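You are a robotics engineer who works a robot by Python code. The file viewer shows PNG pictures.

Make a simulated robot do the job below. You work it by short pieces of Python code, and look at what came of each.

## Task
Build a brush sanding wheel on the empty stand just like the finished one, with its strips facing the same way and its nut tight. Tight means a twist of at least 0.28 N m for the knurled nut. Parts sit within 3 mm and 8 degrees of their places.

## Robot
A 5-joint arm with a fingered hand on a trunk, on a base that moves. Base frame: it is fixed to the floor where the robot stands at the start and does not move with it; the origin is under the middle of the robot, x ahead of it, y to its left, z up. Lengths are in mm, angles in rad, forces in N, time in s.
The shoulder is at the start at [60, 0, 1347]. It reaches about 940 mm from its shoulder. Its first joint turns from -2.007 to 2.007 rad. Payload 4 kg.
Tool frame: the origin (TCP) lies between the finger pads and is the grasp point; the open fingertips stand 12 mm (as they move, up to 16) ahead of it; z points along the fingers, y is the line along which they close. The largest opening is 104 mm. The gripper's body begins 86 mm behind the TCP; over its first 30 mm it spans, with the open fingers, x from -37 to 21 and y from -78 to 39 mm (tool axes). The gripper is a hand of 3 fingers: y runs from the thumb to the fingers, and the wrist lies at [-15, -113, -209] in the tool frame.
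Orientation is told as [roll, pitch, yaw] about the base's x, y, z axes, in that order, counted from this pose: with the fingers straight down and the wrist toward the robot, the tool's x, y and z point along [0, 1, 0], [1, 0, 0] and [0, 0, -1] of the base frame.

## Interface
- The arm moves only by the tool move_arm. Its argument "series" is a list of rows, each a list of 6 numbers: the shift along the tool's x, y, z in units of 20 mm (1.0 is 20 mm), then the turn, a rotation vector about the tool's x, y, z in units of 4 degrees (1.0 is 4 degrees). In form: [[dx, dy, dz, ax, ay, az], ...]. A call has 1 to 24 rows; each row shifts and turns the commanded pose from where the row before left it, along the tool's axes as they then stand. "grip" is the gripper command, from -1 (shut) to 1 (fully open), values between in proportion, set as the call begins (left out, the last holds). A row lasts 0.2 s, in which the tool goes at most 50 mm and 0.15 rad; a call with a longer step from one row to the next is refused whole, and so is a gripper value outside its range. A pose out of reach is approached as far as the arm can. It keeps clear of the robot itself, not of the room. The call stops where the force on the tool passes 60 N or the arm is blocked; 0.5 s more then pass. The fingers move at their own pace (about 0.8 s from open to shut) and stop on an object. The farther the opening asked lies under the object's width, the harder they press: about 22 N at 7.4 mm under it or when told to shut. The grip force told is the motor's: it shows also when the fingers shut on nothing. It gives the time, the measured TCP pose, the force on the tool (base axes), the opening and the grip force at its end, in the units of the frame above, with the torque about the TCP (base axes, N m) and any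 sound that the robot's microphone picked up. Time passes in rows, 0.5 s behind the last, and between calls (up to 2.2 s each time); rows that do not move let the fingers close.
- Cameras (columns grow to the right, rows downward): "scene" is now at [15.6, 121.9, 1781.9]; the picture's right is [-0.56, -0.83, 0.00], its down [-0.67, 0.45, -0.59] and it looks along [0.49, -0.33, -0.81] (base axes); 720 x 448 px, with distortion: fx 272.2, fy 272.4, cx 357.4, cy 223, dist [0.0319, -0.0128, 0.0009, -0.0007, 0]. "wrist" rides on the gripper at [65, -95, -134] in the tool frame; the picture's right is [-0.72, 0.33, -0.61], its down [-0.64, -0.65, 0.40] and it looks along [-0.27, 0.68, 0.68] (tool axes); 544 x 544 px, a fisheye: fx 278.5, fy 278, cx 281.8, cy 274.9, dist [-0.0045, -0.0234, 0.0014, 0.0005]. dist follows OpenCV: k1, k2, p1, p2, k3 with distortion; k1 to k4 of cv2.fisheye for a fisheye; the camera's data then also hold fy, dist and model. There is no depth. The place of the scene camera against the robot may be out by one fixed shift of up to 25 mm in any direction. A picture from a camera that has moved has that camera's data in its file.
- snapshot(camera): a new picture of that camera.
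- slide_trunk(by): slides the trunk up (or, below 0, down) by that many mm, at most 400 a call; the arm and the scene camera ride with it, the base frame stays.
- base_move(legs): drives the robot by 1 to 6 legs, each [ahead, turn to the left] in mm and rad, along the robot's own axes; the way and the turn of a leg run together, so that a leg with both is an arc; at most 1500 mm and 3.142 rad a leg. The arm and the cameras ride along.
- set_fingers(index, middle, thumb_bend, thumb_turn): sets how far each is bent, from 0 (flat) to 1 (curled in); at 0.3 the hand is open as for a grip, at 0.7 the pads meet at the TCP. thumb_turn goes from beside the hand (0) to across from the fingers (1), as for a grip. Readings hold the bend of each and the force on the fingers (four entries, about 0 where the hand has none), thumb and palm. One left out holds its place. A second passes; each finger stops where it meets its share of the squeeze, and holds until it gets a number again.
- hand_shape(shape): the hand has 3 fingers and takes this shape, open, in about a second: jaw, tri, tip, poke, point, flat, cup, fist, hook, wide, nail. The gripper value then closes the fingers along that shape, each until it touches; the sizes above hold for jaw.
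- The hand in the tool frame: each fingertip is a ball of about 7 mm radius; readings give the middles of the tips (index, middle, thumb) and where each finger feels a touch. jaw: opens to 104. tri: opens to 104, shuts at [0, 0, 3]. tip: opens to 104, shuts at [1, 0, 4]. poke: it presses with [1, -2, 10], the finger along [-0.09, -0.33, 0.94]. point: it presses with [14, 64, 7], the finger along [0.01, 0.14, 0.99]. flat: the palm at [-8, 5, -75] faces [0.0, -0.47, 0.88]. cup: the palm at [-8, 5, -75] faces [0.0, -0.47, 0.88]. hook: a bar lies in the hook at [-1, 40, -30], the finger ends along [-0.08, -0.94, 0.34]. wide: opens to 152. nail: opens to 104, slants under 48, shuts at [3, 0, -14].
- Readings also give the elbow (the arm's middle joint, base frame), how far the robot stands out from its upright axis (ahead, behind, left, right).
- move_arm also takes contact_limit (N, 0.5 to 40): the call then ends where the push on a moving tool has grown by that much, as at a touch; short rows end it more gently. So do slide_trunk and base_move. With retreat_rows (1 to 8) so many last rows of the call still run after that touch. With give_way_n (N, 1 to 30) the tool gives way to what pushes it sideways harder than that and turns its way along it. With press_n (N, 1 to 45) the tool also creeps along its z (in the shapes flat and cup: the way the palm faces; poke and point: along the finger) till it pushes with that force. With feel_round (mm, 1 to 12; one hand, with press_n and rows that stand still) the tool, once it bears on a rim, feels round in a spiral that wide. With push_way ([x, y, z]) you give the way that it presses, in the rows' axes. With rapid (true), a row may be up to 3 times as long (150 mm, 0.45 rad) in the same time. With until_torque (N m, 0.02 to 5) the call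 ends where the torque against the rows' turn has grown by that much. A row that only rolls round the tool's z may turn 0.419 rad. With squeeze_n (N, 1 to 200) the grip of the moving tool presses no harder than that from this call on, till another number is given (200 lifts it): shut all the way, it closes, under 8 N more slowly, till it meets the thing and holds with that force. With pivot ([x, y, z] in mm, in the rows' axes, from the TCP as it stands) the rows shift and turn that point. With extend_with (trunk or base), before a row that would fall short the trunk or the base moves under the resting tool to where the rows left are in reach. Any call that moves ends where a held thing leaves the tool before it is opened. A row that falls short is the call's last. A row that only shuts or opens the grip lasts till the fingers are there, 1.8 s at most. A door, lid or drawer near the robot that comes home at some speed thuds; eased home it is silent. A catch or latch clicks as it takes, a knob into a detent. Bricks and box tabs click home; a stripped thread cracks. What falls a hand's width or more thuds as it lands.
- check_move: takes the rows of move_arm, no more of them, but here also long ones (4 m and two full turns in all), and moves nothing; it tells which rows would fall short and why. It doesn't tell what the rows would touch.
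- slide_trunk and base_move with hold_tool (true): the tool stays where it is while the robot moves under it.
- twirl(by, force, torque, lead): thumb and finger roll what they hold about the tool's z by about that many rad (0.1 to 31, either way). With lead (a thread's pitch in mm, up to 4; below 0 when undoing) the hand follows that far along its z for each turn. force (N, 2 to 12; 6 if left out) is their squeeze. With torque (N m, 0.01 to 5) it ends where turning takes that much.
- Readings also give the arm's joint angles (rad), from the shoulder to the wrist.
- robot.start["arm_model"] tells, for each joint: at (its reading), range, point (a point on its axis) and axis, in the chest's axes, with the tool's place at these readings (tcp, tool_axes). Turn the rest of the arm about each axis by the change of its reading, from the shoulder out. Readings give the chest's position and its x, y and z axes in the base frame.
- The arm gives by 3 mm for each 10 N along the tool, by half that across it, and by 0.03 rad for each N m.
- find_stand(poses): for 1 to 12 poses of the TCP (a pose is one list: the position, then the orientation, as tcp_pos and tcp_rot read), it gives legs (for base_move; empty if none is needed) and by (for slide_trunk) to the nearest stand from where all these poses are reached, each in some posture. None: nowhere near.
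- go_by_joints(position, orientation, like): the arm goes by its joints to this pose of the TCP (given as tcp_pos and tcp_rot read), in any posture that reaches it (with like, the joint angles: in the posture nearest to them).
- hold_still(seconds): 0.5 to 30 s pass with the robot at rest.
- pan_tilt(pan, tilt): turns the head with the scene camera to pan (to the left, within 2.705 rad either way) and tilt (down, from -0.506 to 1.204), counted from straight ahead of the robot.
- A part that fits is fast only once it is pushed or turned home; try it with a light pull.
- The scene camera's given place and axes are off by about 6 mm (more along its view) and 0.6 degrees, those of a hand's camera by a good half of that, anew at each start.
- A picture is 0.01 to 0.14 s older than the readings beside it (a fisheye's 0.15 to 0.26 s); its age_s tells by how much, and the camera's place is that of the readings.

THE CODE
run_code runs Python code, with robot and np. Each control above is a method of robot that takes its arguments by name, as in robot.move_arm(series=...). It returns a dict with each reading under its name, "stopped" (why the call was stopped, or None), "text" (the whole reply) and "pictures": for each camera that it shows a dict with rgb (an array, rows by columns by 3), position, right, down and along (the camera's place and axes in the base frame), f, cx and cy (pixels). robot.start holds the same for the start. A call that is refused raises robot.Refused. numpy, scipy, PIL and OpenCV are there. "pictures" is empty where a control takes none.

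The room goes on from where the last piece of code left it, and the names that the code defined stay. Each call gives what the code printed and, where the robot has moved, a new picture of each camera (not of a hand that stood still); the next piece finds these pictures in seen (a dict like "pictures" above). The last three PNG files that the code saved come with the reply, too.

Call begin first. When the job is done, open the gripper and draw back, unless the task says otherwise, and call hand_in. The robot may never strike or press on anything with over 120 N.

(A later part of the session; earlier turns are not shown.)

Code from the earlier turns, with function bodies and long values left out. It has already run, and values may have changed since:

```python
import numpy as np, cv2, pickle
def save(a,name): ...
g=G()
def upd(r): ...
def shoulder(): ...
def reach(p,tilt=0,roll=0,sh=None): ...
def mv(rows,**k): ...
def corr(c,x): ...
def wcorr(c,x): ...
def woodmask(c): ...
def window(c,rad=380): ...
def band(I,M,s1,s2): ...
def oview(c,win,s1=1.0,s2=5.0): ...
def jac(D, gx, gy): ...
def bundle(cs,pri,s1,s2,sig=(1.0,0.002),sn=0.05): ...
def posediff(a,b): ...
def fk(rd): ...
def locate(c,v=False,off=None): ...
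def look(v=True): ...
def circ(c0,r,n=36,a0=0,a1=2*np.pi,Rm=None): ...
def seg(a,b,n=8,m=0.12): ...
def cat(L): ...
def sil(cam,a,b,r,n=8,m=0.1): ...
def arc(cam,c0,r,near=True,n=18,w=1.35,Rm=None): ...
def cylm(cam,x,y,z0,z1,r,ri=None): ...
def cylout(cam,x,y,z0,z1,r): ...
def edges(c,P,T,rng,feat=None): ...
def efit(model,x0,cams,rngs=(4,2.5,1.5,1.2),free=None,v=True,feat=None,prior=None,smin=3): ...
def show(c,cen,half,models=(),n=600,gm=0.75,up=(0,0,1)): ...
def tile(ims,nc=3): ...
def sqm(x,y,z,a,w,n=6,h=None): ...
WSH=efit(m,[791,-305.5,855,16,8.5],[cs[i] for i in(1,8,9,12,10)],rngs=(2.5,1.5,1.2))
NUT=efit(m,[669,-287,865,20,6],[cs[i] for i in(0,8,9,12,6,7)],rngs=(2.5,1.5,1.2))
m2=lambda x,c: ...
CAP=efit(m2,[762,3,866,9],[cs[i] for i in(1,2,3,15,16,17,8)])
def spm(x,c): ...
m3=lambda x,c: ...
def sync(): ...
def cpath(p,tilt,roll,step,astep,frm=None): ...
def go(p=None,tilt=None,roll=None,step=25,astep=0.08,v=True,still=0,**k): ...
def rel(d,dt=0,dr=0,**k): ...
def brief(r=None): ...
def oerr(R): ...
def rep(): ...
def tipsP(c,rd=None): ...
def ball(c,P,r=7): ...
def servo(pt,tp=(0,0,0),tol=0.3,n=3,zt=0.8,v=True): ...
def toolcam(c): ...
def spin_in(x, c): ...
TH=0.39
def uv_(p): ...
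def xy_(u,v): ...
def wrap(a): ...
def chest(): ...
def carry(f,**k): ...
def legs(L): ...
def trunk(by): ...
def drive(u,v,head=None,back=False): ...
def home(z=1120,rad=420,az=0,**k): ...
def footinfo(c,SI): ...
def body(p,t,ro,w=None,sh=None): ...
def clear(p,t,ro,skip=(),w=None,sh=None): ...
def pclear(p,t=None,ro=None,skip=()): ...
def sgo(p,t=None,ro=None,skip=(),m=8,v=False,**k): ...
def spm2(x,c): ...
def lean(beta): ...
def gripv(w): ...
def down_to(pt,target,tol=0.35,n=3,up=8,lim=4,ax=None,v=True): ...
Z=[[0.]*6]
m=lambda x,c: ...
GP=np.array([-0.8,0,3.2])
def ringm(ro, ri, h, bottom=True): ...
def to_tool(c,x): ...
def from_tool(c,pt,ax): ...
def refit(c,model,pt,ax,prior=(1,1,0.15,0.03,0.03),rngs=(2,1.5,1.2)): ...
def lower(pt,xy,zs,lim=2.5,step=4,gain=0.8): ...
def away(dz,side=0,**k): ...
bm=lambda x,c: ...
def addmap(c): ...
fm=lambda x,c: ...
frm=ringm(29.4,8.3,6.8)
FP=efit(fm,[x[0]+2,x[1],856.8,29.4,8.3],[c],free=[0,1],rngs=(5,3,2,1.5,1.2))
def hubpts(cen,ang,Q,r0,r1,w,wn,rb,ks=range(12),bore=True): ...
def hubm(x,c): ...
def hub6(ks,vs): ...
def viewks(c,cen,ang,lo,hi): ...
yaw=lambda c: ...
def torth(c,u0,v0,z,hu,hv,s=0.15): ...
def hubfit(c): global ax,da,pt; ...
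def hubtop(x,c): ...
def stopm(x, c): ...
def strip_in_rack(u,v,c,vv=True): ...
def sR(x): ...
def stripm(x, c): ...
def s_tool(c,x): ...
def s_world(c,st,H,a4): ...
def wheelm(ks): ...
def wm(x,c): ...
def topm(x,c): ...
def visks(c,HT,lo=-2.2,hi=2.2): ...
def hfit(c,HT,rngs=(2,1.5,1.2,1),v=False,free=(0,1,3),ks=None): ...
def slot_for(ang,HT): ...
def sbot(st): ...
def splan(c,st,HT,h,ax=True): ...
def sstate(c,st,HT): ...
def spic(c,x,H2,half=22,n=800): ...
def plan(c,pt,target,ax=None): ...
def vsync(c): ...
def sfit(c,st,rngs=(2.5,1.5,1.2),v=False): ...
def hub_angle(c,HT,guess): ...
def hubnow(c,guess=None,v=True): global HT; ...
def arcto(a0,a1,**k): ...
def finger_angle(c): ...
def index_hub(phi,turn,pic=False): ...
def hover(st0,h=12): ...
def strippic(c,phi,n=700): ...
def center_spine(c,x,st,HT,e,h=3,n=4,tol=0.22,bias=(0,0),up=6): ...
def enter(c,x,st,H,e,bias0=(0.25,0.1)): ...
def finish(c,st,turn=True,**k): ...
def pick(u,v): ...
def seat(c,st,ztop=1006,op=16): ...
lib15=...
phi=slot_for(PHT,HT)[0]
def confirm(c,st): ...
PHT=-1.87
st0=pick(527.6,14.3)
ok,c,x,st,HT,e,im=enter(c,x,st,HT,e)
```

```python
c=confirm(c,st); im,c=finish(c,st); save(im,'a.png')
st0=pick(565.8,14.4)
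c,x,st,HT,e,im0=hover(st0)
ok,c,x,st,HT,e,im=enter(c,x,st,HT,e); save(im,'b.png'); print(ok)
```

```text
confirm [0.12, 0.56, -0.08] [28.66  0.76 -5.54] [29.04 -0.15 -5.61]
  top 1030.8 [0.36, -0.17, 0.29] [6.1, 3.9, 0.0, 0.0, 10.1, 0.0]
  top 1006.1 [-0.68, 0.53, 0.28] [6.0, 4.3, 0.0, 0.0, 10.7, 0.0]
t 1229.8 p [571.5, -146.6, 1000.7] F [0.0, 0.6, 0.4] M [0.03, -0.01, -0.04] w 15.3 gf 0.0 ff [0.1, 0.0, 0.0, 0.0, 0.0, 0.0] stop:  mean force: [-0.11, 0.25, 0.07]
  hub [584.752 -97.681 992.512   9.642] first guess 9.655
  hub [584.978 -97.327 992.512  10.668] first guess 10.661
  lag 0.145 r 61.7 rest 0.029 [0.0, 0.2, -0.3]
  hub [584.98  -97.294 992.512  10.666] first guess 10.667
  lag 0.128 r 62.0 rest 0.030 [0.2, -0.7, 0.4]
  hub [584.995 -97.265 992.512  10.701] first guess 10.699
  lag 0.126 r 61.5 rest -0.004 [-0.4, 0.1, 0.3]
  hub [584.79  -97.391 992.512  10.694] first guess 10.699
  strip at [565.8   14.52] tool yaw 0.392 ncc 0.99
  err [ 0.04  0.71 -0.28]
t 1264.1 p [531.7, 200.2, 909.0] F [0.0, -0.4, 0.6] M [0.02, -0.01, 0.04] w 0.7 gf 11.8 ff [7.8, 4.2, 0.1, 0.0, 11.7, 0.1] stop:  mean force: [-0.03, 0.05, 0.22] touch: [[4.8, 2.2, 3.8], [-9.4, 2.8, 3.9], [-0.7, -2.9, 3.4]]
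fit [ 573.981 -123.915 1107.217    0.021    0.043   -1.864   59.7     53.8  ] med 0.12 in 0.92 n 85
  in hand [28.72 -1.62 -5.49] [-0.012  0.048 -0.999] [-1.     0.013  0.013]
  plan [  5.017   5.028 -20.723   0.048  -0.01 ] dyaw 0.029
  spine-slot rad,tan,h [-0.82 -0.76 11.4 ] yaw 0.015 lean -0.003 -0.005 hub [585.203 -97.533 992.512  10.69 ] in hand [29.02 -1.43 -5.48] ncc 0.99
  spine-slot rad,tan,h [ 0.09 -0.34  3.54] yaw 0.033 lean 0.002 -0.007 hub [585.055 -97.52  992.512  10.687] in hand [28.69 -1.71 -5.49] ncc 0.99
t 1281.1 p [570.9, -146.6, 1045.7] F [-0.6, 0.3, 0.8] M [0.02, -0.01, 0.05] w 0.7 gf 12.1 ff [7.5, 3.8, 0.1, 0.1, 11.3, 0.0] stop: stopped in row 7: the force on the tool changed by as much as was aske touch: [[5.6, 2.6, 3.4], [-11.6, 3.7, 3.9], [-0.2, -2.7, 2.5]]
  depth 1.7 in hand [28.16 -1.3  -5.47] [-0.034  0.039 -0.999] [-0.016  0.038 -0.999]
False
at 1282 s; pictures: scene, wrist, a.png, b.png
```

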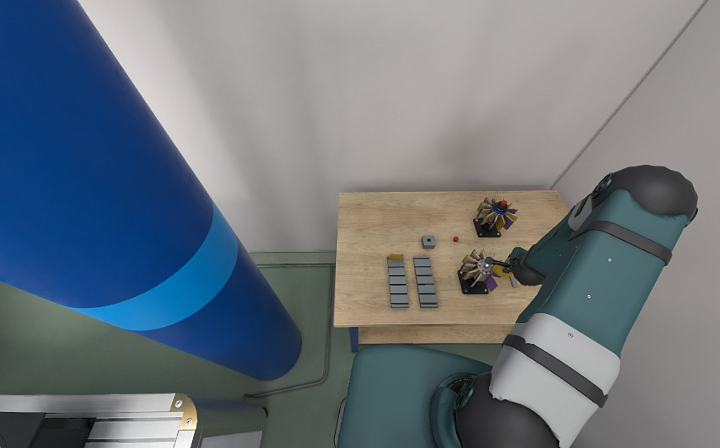

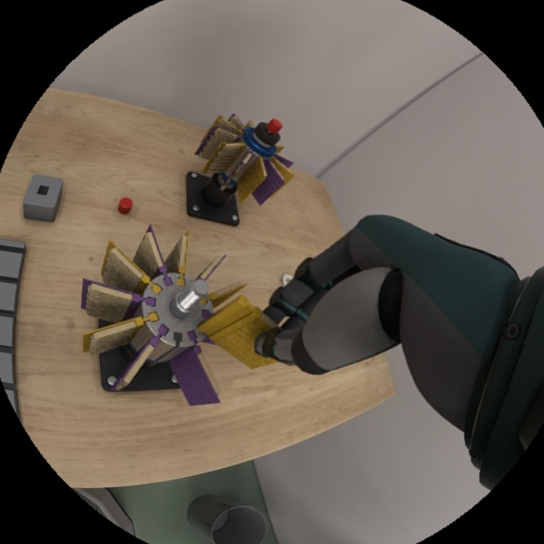

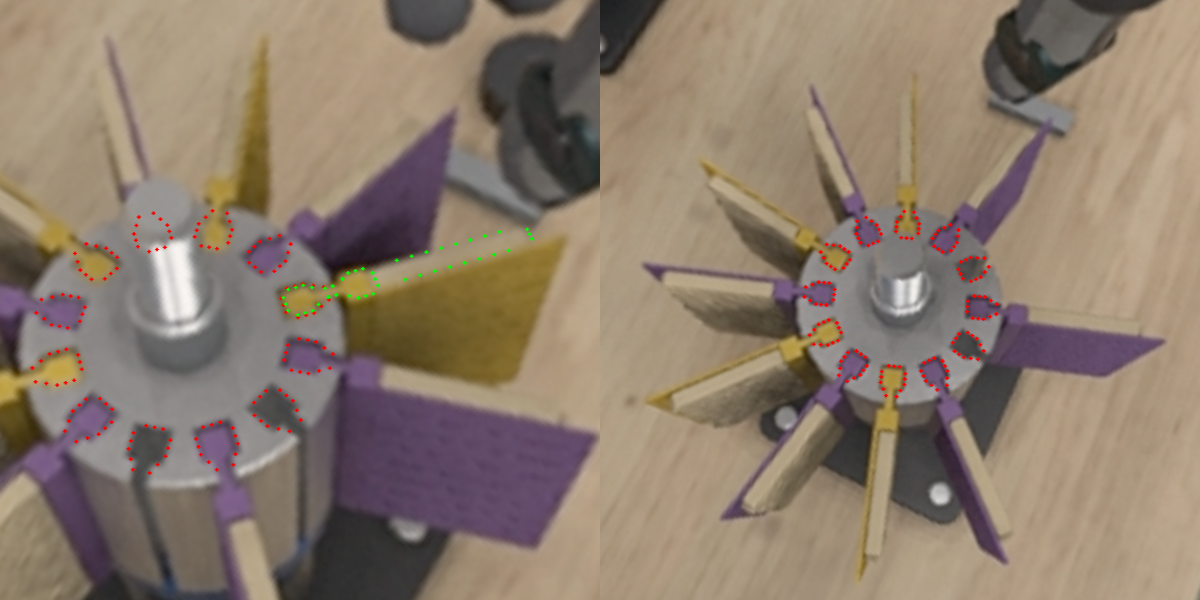

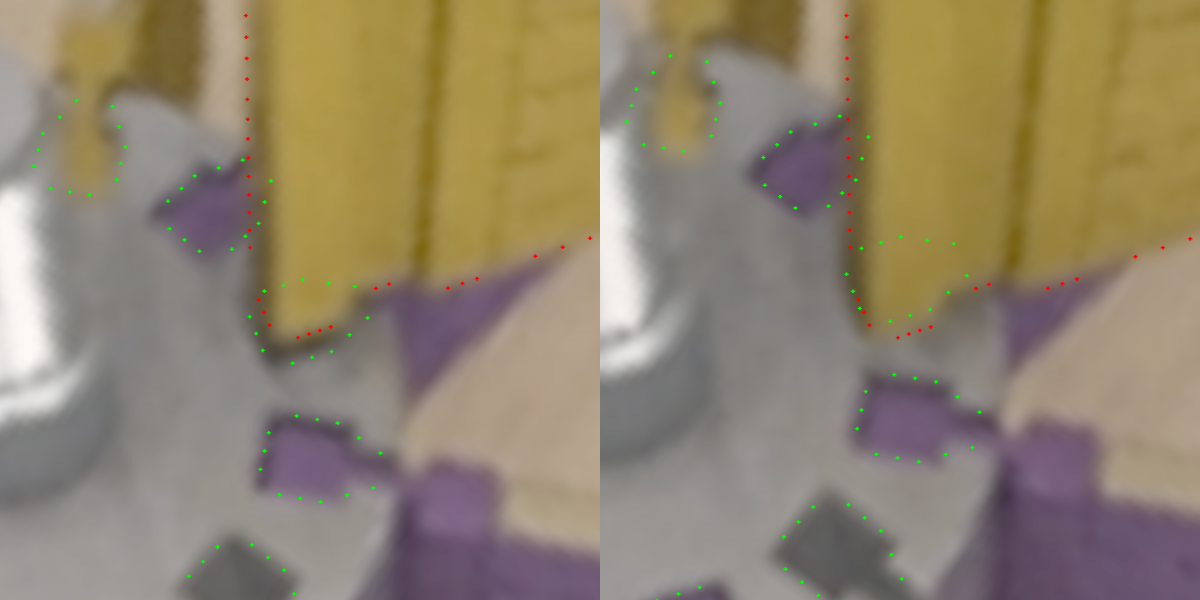

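```python
rel((0,0,7),v=False); c=look(False); x,st,HT,e=sstate(c,st,HT)
ok,c,x,st,HT,e,im=enter(c,x,st,HT,e,(0.25,0.45)); save(im,'b.png'); print(ok)
```

```text
spine-slot rad,tan,h [ 0.3  -1.31  5.57] yaw 0.034 lean 0.004 -0.008 hub [585.223 -97.371 992.512  10.691] in hand [28.6  -1.86 -5.5 ] ncc 0.99
  spine-slot rad,tan,h [0.59 0.52 3.11] yaw 0.029 lean 0.005 -0.008 hub [585.307 -97.202 992.512  10.697] in hand [28.58 -1.82 -5.5 ] ncc 0.99
t 1286.6 p [572.7, -146.2, 1042.0] F [0.2, 0.4, -0.9] M [0.03, -0.01, -0.01] w 1.6 gf 11.8 ff [7.7, 4.0, 0.0, 0.1, 11.6, 0.0] stop:  mean force: [-0.18, 0.48, 0.13] touch: [[5.8, 3.5, 4.0], [-12.0, 2.8, 3.1], [0.0, -3.2, 2.5]]
  depth 5.9 in hand [28.48 -0.9  -5.45] [-0.021  0.043 -0.999] [-0.018  0.039 -0.999]
True
at 1287 s; pictures: scene, wrist, b.png
```

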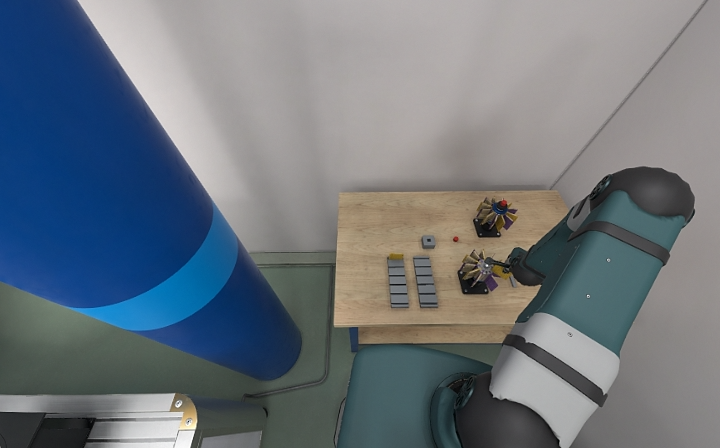

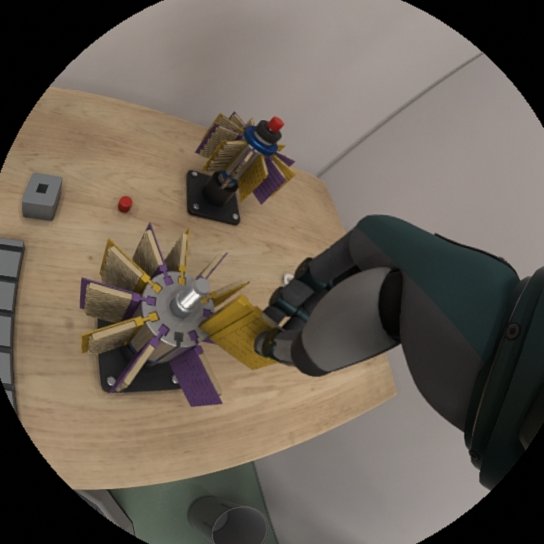

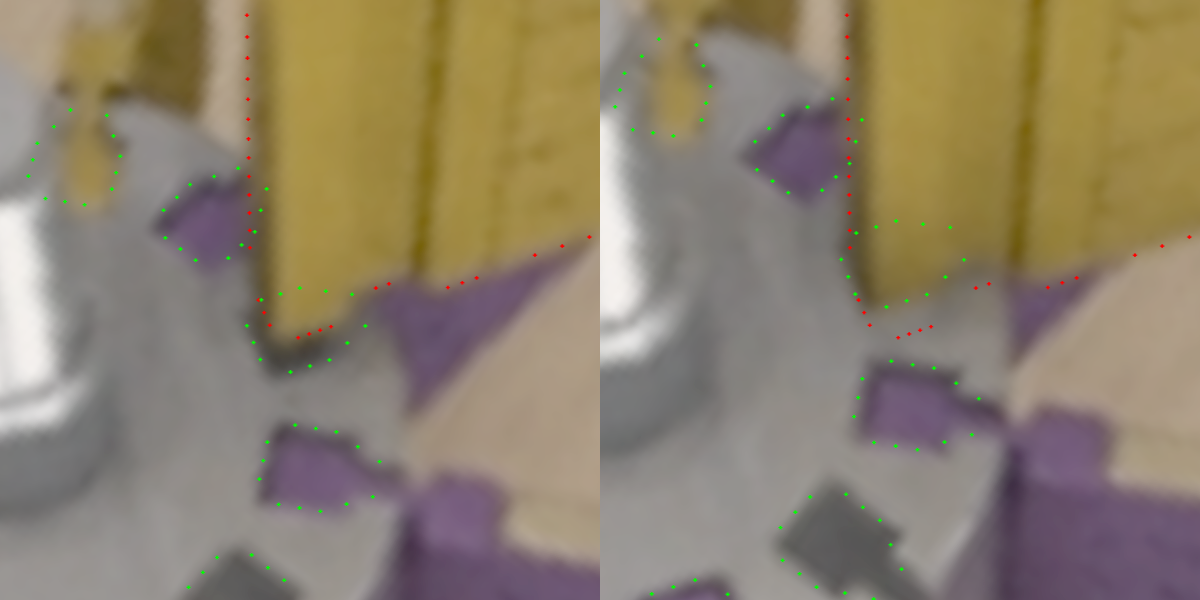

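```python
c=confirm(c,st); im,c=finish(c,st); save(im,'a.png')
st0=pick(604.1,14.6)
c,x,st,HT,e,im0=hover(st0)
ok,c,x,st,HT,e,im=enter(c,x,st,HT,e,(0.25,0.35)); save(im,'b.png'); print(ok)
```

```text
confirm [0.02, 0.28, -0.41] [28.25 -0.6  -5.44] [28.58 -1.82 -5.5 ]
  top 1029.9 [-0.33, 0.42, -0.43] [7.4, 4.1, 0.1, 0.1, 11.5, 0.0]
  top 1005.8 [-0.21, 0.4, -0.01] [6.9, 4.4, 0.0, 0.1, 11.4, 0.0]
t 1295.4 p [574.1, -147.9, 1000.8] F [0.1, 1.1, 0.2] M [0.0, 0.01, -0.02] w 16.2 gf 0.0 ff [0.1, 0.0, 0.0, 0.0, 0.0, 0.0] stop:  mean force: [-0.02, 0.13, -0.14]
  hub [584.987 -97.667 992.512  10.705] first guess 10.723
  hub [584.999 -97.206 992.512  11.717] first guess 11.713
  lag 0.131 r 64.6 rest 0.027 [-0.2, -1.3, 0.3]
  hub [585.101 -97.259 992.512  11.726] first guess 11.724
  lag 0.126 r 64.7 rest 0.018 [-0.3, 0.5, 0.6]
  hub [584.986 -97.312 992.512  11.716] first guess 11.725
  strip at [604.12  14.38] tool yaw 0.395 ncc 0.99
  err [ 1.06  0.1  -0.12]
t 1328.5 p [565.7, 214.4, 908.2] F [0.6, 0.6, 0.1] M [-0.01, -0.01, 0.0] w 8.3 gf 12.2 ff [4.6, 3.4, 0.0, 0.1, 7.8, 0.0] stop:  mean force: [0.19, 0.25, -0.01] touch: [[5.8, 4.2, 2.6], [-10.4, 3.3, 3.7], [-0.1, -1.9, 0.6]]
fit [ 578.712 -122.443 1107.548    0.013    0.086   -1.948   59.7     53.8  ] med 0.16 in 0.84 n 85
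  in hand [29.    0.75 -5.5 ] [ 0.011  0.085 -0.996] [-0.997 -0.072 -0.017]
  plan [ -0.675   4.084 -21.779   0.086   0.021] dyaw -0.061
  spine-slot rad,tan,h [-0.16  0.67 11.52] yaw -0.068 lean -0.009 0.005 hub [585.176 -97.29  992.512  11.718] in hand [30.21  0.64 -5.5 ] ncc 0.99
  spine-slot rad,tan,h [-0.11  0.18  3.26] yaw -0.066 lean -0.010 0.008 hub [585.112 -97.4   992.512  11.715] in hand [30.32  0.78 -5.48] ncc 0.99
t 1345.2 p [570.5, -145.3, 1041.2] F [-0.4, -0.7, -0.5] M [0.03, 0.01, -0.01] w 5.6 gf 12.2 ff [5.6, 3.8, 0.1, 0.1, 9.7, 0.0] stop:  mean force: [-0.14, 0.55, -0.47] touch: [[5.6, 4.5, 3.0], [-11.4, 2.8, 4.4], [1.4, -1.7, 2.7]]
  depth 5.4 in hand [29.93  1.11 -5.46] [ 0.003  0.11  -0.994] [ 0.02   0.087 -0.996]
True
at 1346 s; pictures: scene, wrist, a.png, b.png
```

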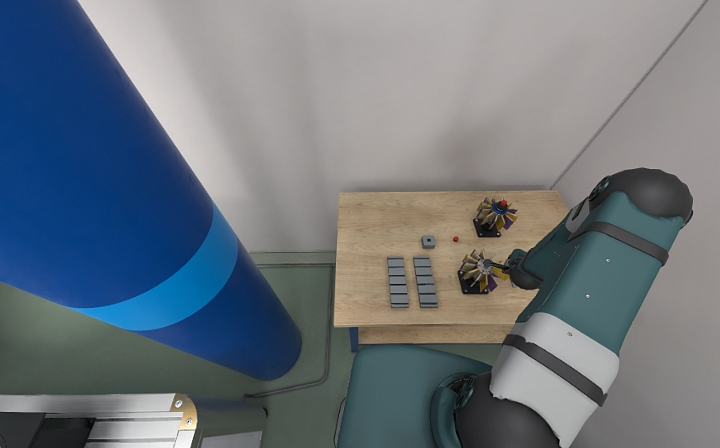

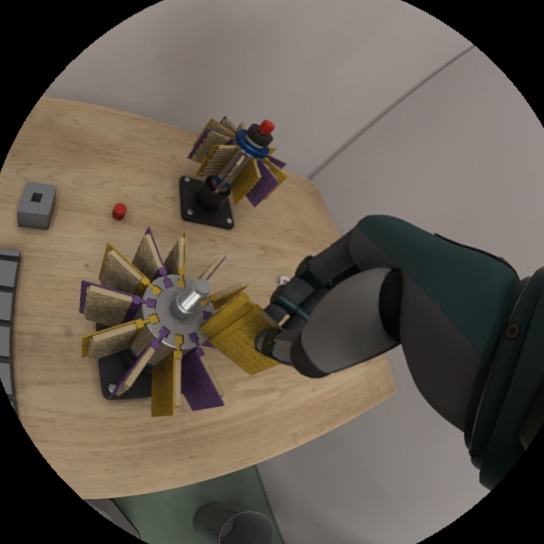

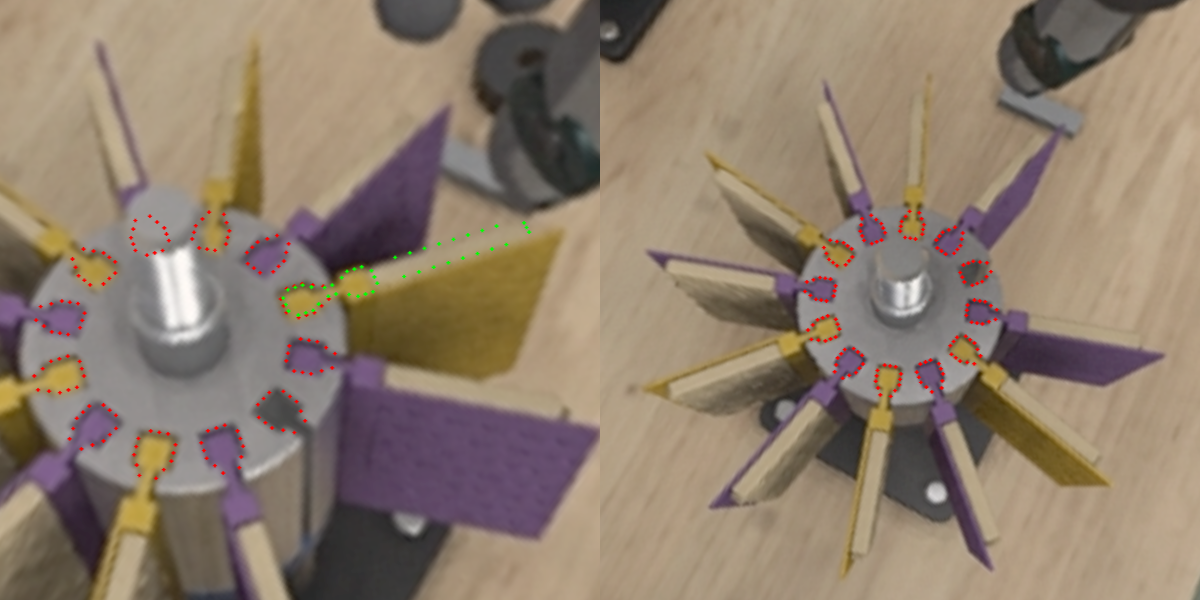

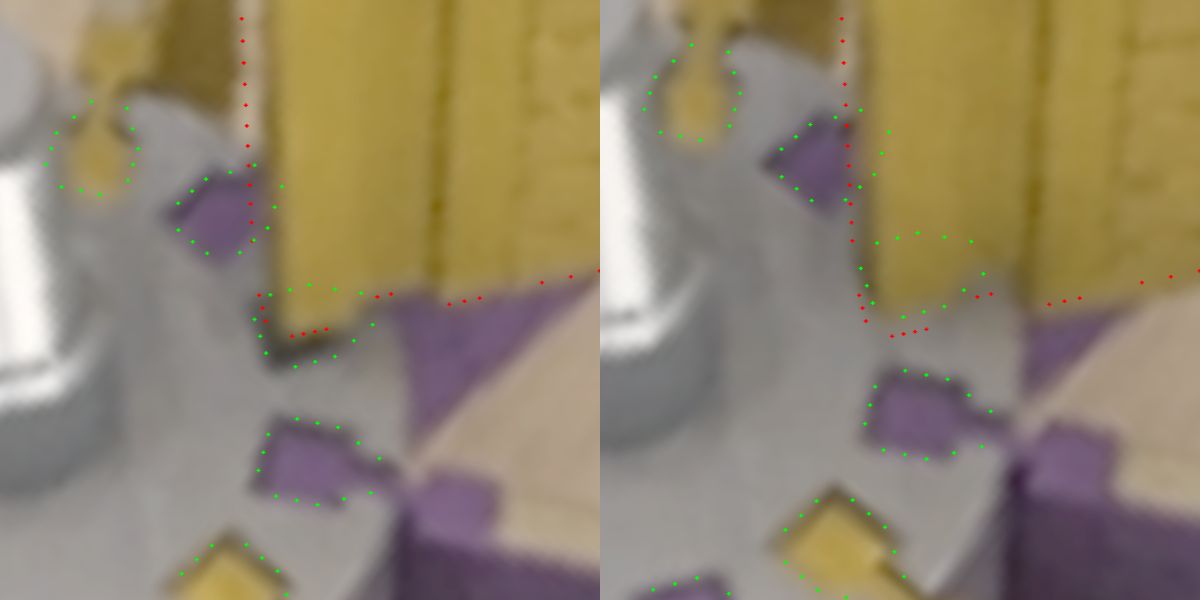

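```python
c=confirm(c,st); a,c=finish(c,st,turn=False)
print(a); brief()
```

```text
confirm [-0.69, 0.12, 0.34] [29.65  0.88 -5.48] [30.32  0.78 -5.48]
  top 1029.6 [-0.66, 0.25, 0.96] [5.7, 3.8, 0.1, 0.1, 9.7, 0.0]
  top 1006.2 [-0.17, 0.14, 0.04] [5.3, 4.3, 0.0, 0.0, 9.9, 0.0]
t 1354.0 p [570.7, -146.1, 1000.2] F [0.1, 0.4, 0.3] M [-0.02, -0.01, 0.01] w 16.5 gf 0.0 ff [0.0, 0.0, 0.0, 0.0, 0.0, 0.0] stop:  mean force: [0.03, 0.02, -0.12]
  hub [585.224 -97.342 992.512  11.747] first guess 11.745
[[[160 139 115]
  [161 140 116]
  [162 140 116]
  ...
  [171 149 123]
  [172 150 124]
  [172 151 126]]

 [[161 139 115]
  [161 140 116]
  [162 140 116]
  ...
  [169 148 122]
  [170 149 124]
  [171 150 125]]

 [[161 140 115]
  [162 140 116]
  [162 140 116]
  ...
  [168 147 122]
  [169 147 123]
  [169 148 124]]

 ...

 [[ 93  82  65]
  [ 93  82  65]
  [ 93  81  64]
  ...
  [174 152 127]
  [174 152 126]
  [173 152 126]]

 [[ 92  81  65]
  [ 92  81  64]
  [ 92  80  63]
  ...
  [174 152 127]
  [173 152 126]
  [173 152 125]]

 [[ 92  81  64]
  [ 91  80  63]
  [ 91  79  62]
  ...
  [174 152 127]
  [173 152 126]
  [173 152 125]]]
t 1356.6 p [568.7, -147.3, 1048.0] F [-0.5, 1.0, -0.2] M [-0.02, -0.03, 0.04] w 16.7 gf 0.0 ff [0.1, 0.0, 0.0, 0.0, 0.0, 0.1] stop:  mean force: [0.05, 0.06, 0.2]
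at 1357 s; pictures: scene, wrist
```

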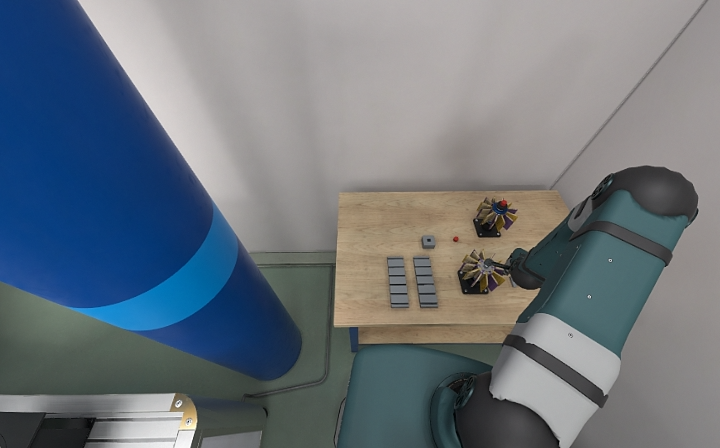

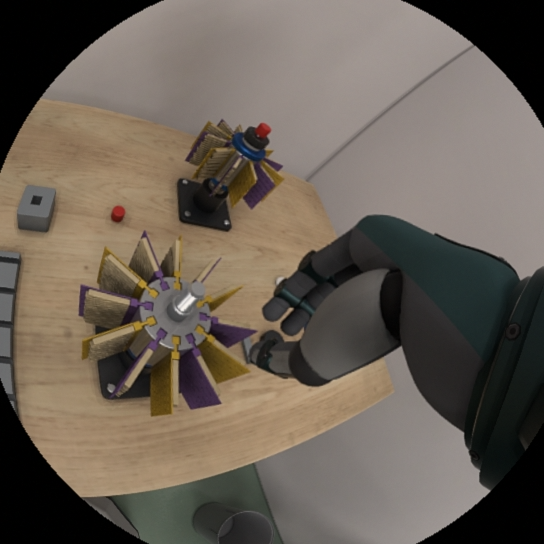

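```python
import inspect,glob
save(a,'a.png')
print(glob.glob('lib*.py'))
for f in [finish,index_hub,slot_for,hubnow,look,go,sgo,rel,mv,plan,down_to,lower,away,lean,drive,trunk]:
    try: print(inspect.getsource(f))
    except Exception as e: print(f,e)
```

```text
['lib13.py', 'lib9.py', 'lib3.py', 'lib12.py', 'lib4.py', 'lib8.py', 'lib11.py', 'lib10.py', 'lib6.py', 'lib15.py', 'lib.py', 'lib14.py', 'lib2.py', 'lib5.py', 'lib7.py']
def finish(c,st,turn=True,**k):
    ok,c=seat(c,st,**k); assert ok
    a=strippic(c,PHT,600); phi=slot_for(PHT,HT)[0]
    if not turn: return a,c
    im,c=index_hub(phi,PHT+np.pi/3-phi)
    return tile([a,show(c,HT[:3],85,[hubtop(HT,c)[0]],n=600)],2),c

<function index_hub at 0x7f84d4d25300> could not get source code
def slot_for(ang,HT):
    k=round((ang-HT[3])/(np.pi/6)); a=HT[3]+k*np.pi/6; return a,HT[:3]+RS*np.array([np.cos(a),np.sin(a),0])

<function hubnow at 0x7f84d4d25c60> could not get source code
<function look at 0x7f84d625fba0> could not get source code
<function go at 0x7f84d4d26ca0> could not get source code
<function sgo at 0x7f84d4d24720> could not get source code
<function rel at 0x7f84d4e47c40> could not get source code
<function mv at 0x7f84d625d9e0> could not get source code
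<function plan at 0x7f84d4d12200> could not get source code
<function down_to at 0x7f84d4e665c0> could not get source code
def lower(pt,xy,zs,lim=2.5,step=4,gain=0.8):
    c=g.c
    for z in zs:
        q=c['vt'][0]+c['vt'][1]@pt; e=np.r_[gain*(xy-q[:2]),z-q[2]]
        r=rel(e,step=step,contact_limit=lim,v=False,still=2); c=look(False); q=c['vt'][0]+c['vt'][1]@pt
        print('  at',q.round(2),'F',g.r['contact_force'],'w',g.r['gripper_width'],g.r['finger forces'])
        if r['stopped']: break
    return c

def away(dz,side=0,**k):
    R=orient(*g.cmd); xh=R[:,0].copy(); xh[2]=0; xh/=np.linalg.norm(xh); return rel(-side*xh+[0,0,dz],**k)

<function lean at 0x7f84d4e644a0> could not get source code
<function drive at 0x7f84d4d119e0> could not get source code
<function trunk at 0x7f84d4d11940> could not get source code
at 1357 s; pictures: a.png
```

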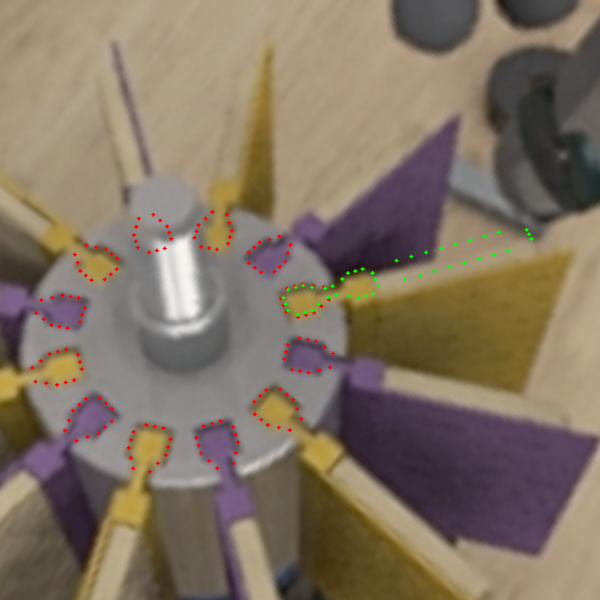

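```python
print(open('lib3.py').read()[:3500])
phi=slot_for(PHT,HT)[0]; print(wrap(phi), wrap(TH-2*np.pi/3))
turn=wrap(TH+0.005-2*np.pi/3-phi); print(turn)
im,c=index_hub(phi,turn); save(im,'a.png'); print(wrap(slot_for(TH-2*np.pi/3,HT)[0])); brief()
```

```text
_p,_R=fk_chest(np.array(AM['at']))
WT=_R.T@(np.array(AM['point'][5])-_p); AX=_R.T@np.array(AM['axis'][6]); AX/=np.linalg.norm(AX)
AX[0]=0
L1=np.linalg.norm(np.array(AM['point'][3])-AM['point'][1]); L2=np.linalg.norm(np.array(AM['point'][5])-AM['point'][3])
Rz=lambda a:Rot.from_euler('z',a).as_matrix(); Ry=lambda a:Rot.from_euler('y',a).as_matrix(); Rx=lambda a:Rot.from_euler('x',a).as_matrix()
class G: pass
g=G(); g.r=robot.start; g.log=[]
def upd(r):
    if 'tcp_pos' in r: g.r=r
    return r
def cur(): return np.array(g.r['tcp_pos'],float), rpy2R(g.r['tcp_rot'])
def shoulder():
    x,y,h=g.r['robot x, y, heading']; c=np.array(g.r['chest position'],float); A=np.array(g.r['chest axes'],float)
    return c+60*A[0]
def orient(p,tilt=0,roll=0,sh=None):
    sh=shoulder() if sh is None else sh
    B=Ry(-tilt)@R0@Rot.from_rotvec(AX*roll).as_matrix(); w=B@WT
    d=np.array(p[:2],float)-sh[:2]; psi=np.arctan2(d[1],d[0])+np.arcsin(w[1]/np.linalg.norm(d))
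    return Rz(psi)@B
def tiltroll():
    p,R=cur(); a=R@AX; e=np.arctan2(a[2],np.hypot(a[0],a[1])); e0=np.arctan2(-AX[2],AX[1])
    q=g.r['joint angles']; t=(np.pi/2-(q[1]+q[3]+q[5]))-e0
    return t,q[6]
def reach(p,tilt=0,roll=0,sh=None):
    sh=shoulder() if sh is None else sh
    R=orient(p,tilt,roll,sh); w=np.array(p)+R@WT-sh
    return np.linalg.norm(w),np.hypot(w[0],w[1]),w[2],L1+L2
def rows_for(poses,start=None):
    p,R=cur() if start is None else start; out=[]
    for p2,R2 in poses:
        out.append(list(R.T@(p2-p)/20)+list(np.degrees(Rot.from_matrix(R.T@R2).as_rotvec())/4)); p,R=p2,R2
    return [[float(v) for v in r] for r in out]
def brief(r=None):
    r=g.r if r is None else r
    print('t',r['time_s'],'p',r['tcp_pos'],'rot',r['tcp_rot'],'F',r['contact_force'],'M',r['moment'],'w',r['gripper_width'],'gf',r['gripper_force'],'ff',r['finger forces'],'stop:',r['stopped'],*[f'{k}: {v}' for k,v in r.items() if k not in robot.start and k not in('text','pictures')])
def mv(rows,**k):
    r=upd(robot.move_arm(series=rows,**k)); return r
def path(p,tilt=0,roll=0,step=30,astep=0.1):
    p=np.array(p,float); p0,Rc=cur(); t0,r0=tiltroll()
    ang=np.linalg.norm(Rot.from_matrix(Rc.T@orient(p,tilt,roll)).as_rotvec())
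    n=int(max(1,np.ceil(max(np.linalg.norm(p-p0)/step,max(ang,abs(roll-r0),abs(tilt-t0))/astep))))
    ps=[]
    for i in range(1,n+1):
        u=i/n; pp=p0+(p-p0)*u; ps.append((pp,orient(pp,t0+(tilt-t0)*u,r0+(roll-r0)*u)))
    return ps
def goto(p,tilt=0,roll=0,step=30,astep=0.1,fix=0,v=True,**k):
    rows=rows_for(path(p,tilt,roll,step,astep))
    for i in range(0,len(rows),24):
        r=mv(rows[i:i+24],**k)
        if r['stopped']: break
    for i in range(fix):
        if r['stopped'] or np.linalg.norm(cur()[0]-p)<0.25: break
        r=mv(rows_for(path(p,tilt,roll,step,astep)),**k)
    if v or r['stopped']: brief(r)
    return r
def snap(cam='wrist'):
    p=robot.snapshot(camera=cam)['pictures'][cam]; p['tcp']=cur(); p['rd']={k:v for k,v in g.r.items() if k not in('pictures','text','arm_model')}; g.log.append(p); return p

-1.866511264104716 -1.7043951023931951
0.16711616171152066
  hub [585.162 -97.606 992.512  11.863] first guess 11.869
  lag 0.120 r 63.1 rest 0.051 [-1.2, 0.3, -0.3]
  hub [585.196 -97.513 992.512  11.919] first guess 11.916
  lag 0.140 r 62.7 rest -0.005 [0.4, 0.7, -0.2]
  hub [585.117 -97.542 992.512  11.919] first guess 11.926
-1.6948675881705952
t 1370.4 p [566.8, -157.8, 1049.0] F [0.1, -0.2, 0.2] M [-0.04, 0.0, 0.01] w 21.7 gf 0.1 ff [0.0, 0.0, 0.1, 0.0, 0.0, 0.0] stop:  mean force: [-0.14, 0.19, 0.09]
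at 1370 s; pictures: scene, wrist, a.png
```

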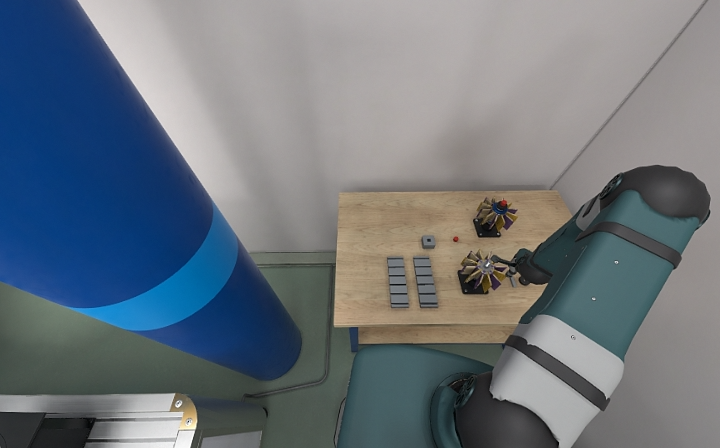

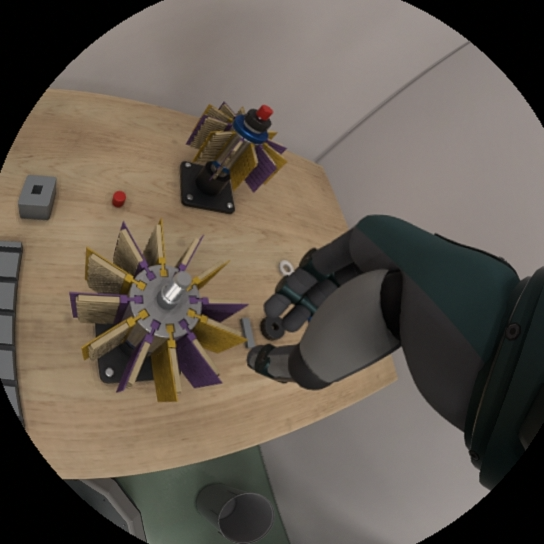

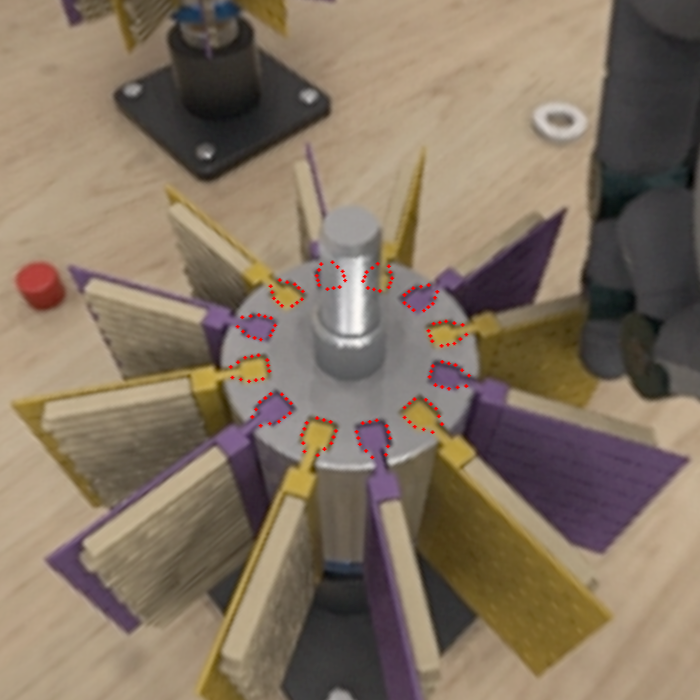

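```python
rel((0,0,90),v=False); home(1150,430,v=False); brief()
drive(40,-205,-0.35); sync(); brief()
print(shoulder())
for nm,P in [('fl',FP),('w',WSH),('n',NUT),('cap',CAP)]:
    print(nm,P,[round(reach((P[0],P[1],856),*lean(0.52),sh=shoulder()-[0,0,dz])[0]) for dz in(0,60,120)])
print([round(reach((585,-97,1046),*lean(0.52),sh=shoulder()-[0,0,dz])[0]) for dz in(0,60,120)])
```

```text
t 1374.7 p [434.5, 59.7, 1147.5] F [-0.4, -0.3, 0.5] M [0.01, -0.01, 0.01] w 21.7 gf 0.1 ff [0.1, 0.0, 0.1, 0.0, 0.0, 0.1] stop: 
base [  5.4 -16.1] head -1.38 sh [ 14.5 -77.8] stop None
base [  35.6 -209.1] head -1.385 sh [  49.3 -263.4] stop None
base [  40.3 -207. ] head -0.363 sh [  94.5 -227.7] stop None
t 1383.3 p [546.0, -162.8, 1147.6] F [-0.5, 0.2, 0.2] M [-0.02, -0.02, -0.01] w 21.7 gf 0.1 ff [0.0, 0.0, 0.1, 0.1, 0.1, 0.0] stop: 
[ 173.976 -174.718 1465.694]
fl [ 721.255 -389.488  856.8     29.4      8.3  ] [610, 569, 532]
w [ 792.062 -305.694  855.682   15.991    8.09 ] [642, 603, 567]
n [ 668.358 -286.769  862.048   19.667    6.052] [557, 511, 469]
cap [761.199   1.854 864.475   9.41 ] [628, 588, 552]
[356, 318, 287]
at 1383 s; pictures: scene, wrist
```

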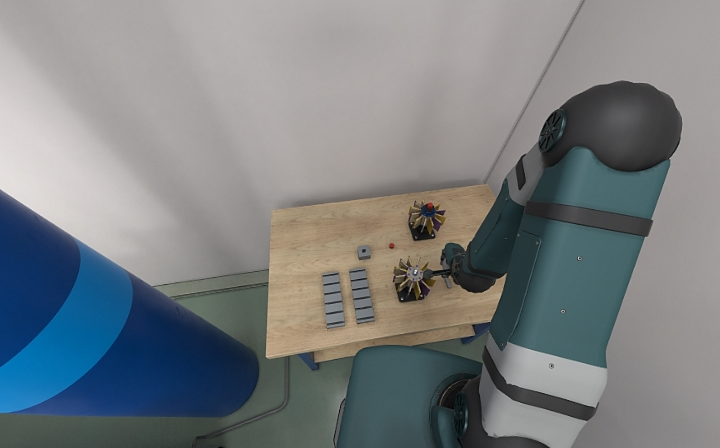

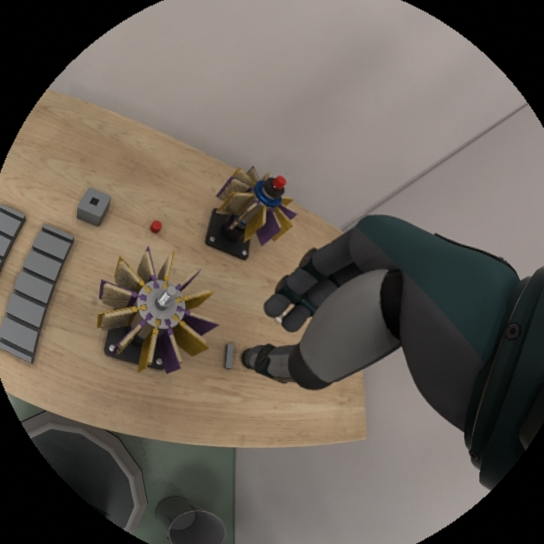

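```python
c=look(); vsync(c)
upd(robot.hand_shape(shape='tip')); mv(Z*2,grip=gripv(80))
t,ro=lean(0.52); print(t,ro)
sgo((680,-330,1090),t,ro); c1=look()
sgo((FP[0],FP[1],960),t,ro); c=look()
ims=[show(c,FP[:3],45,n=450),show(c,WSH[:3],45,n=450),show(c,NUT[:3],45,n=450),show(c,(876.8,-117.5,1010),50,n=450),show(c1,(876.8,-117.5,1010),50,n=450),show(c,(655,-243,855),45,n=450)]
save(tile(ims,3),'a.png')
```

```text
loc ncc 0.98 n 13671 d [-1.7  0.1  0.1  0.5  0.4 -0.1] tcp [ 544.37 -162.58 1148.93] [ 0.004 -0.001 -0.016]
0.1593017291415078 0.7605371445903149
loc ncc 0.98 n 24418 d [-1.3 -1.3 -0.6  1.8 -0.7  0.9] tcp [ 679.88 -332.19 1089.94] [ 0.522 -0.001 -0.949]
loc ncc 0.98 n 37826 d [-0.8 -2.8 -0.  -0.2 -1.4  0.7] tcp [ 722.38 -393.89  959.32] [ 0.517  0.003 -1.019]
at 1393 s; pictures: scene, wrist, a.png
```

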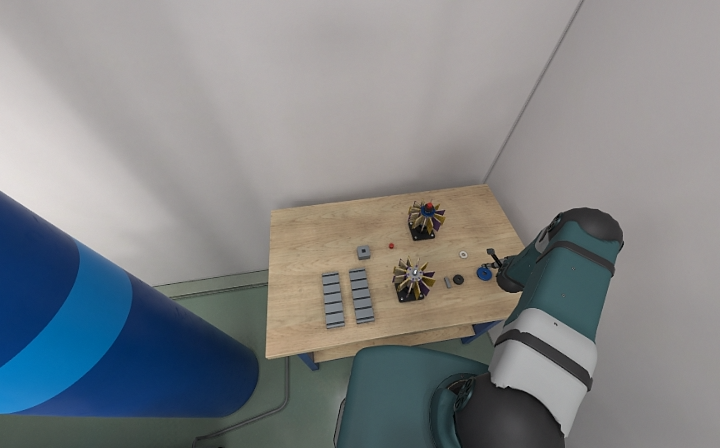

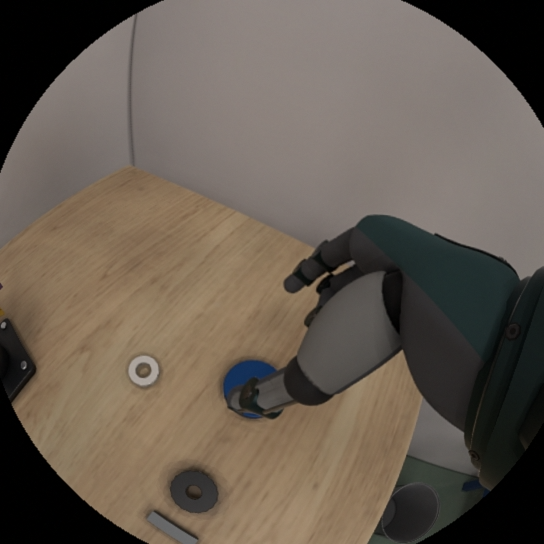

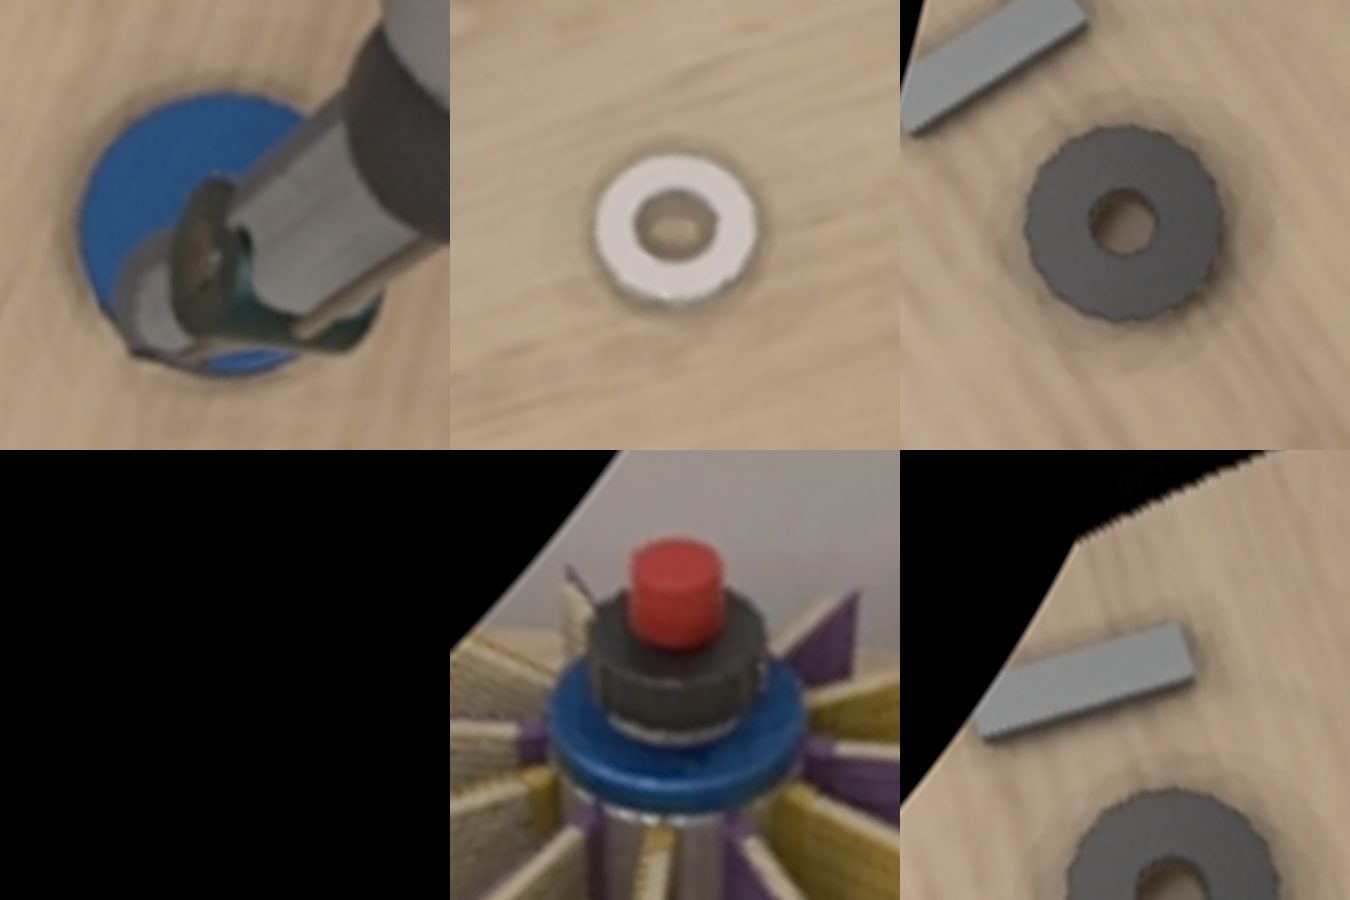

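```python
mv(Z*2,grip=gripv(78))
d,_=plan(c,GP,(FP[0],FP[1],885)); rel(d[:3],v=False,step=15); c=look()
x=efit(frm,[FP[0],FP[1],856.8,0,0],[c],free=[0,1])
c=down_to(GP,(x[0],x[1],868)); x=efit(frm,x,[c],free=[0,1]); brief()
save(show(c,x[:3],55,[frm(x,c)[0]],n=700),'a.png')
```

```text
loc ncc 0.98 n 33747 d [-0.6 -2.7 -1.1  0.7 -1.5 -0.4] tcp [ 720.65 -389.18  887.89] [ 0.519  0.005 -1.016]
fit [ 721.497 -389.653  856.8      0.       0.   ] med 0.18 in 0.90 n 79
  err [-0.04  0.25  0.4 ] ncc 0.98
fit [ 721.634 -389.713  856.8      0.       0.   ] med 0.19 in 0.91 n 74
t 1398.1 p [720.7, -388.4, 870.7] F [0.5, 0.1, 0.3] M [0.02, 0.01, 0.04] w 79.9 gf 0.0 ff [0.1, 0.0, 0.1, 0.0, 0.0, 0.1] stop:  mean force: [-0.17, -0.45, -0.11]
at 1398 s; pictures: scene, wrist, a.png
```

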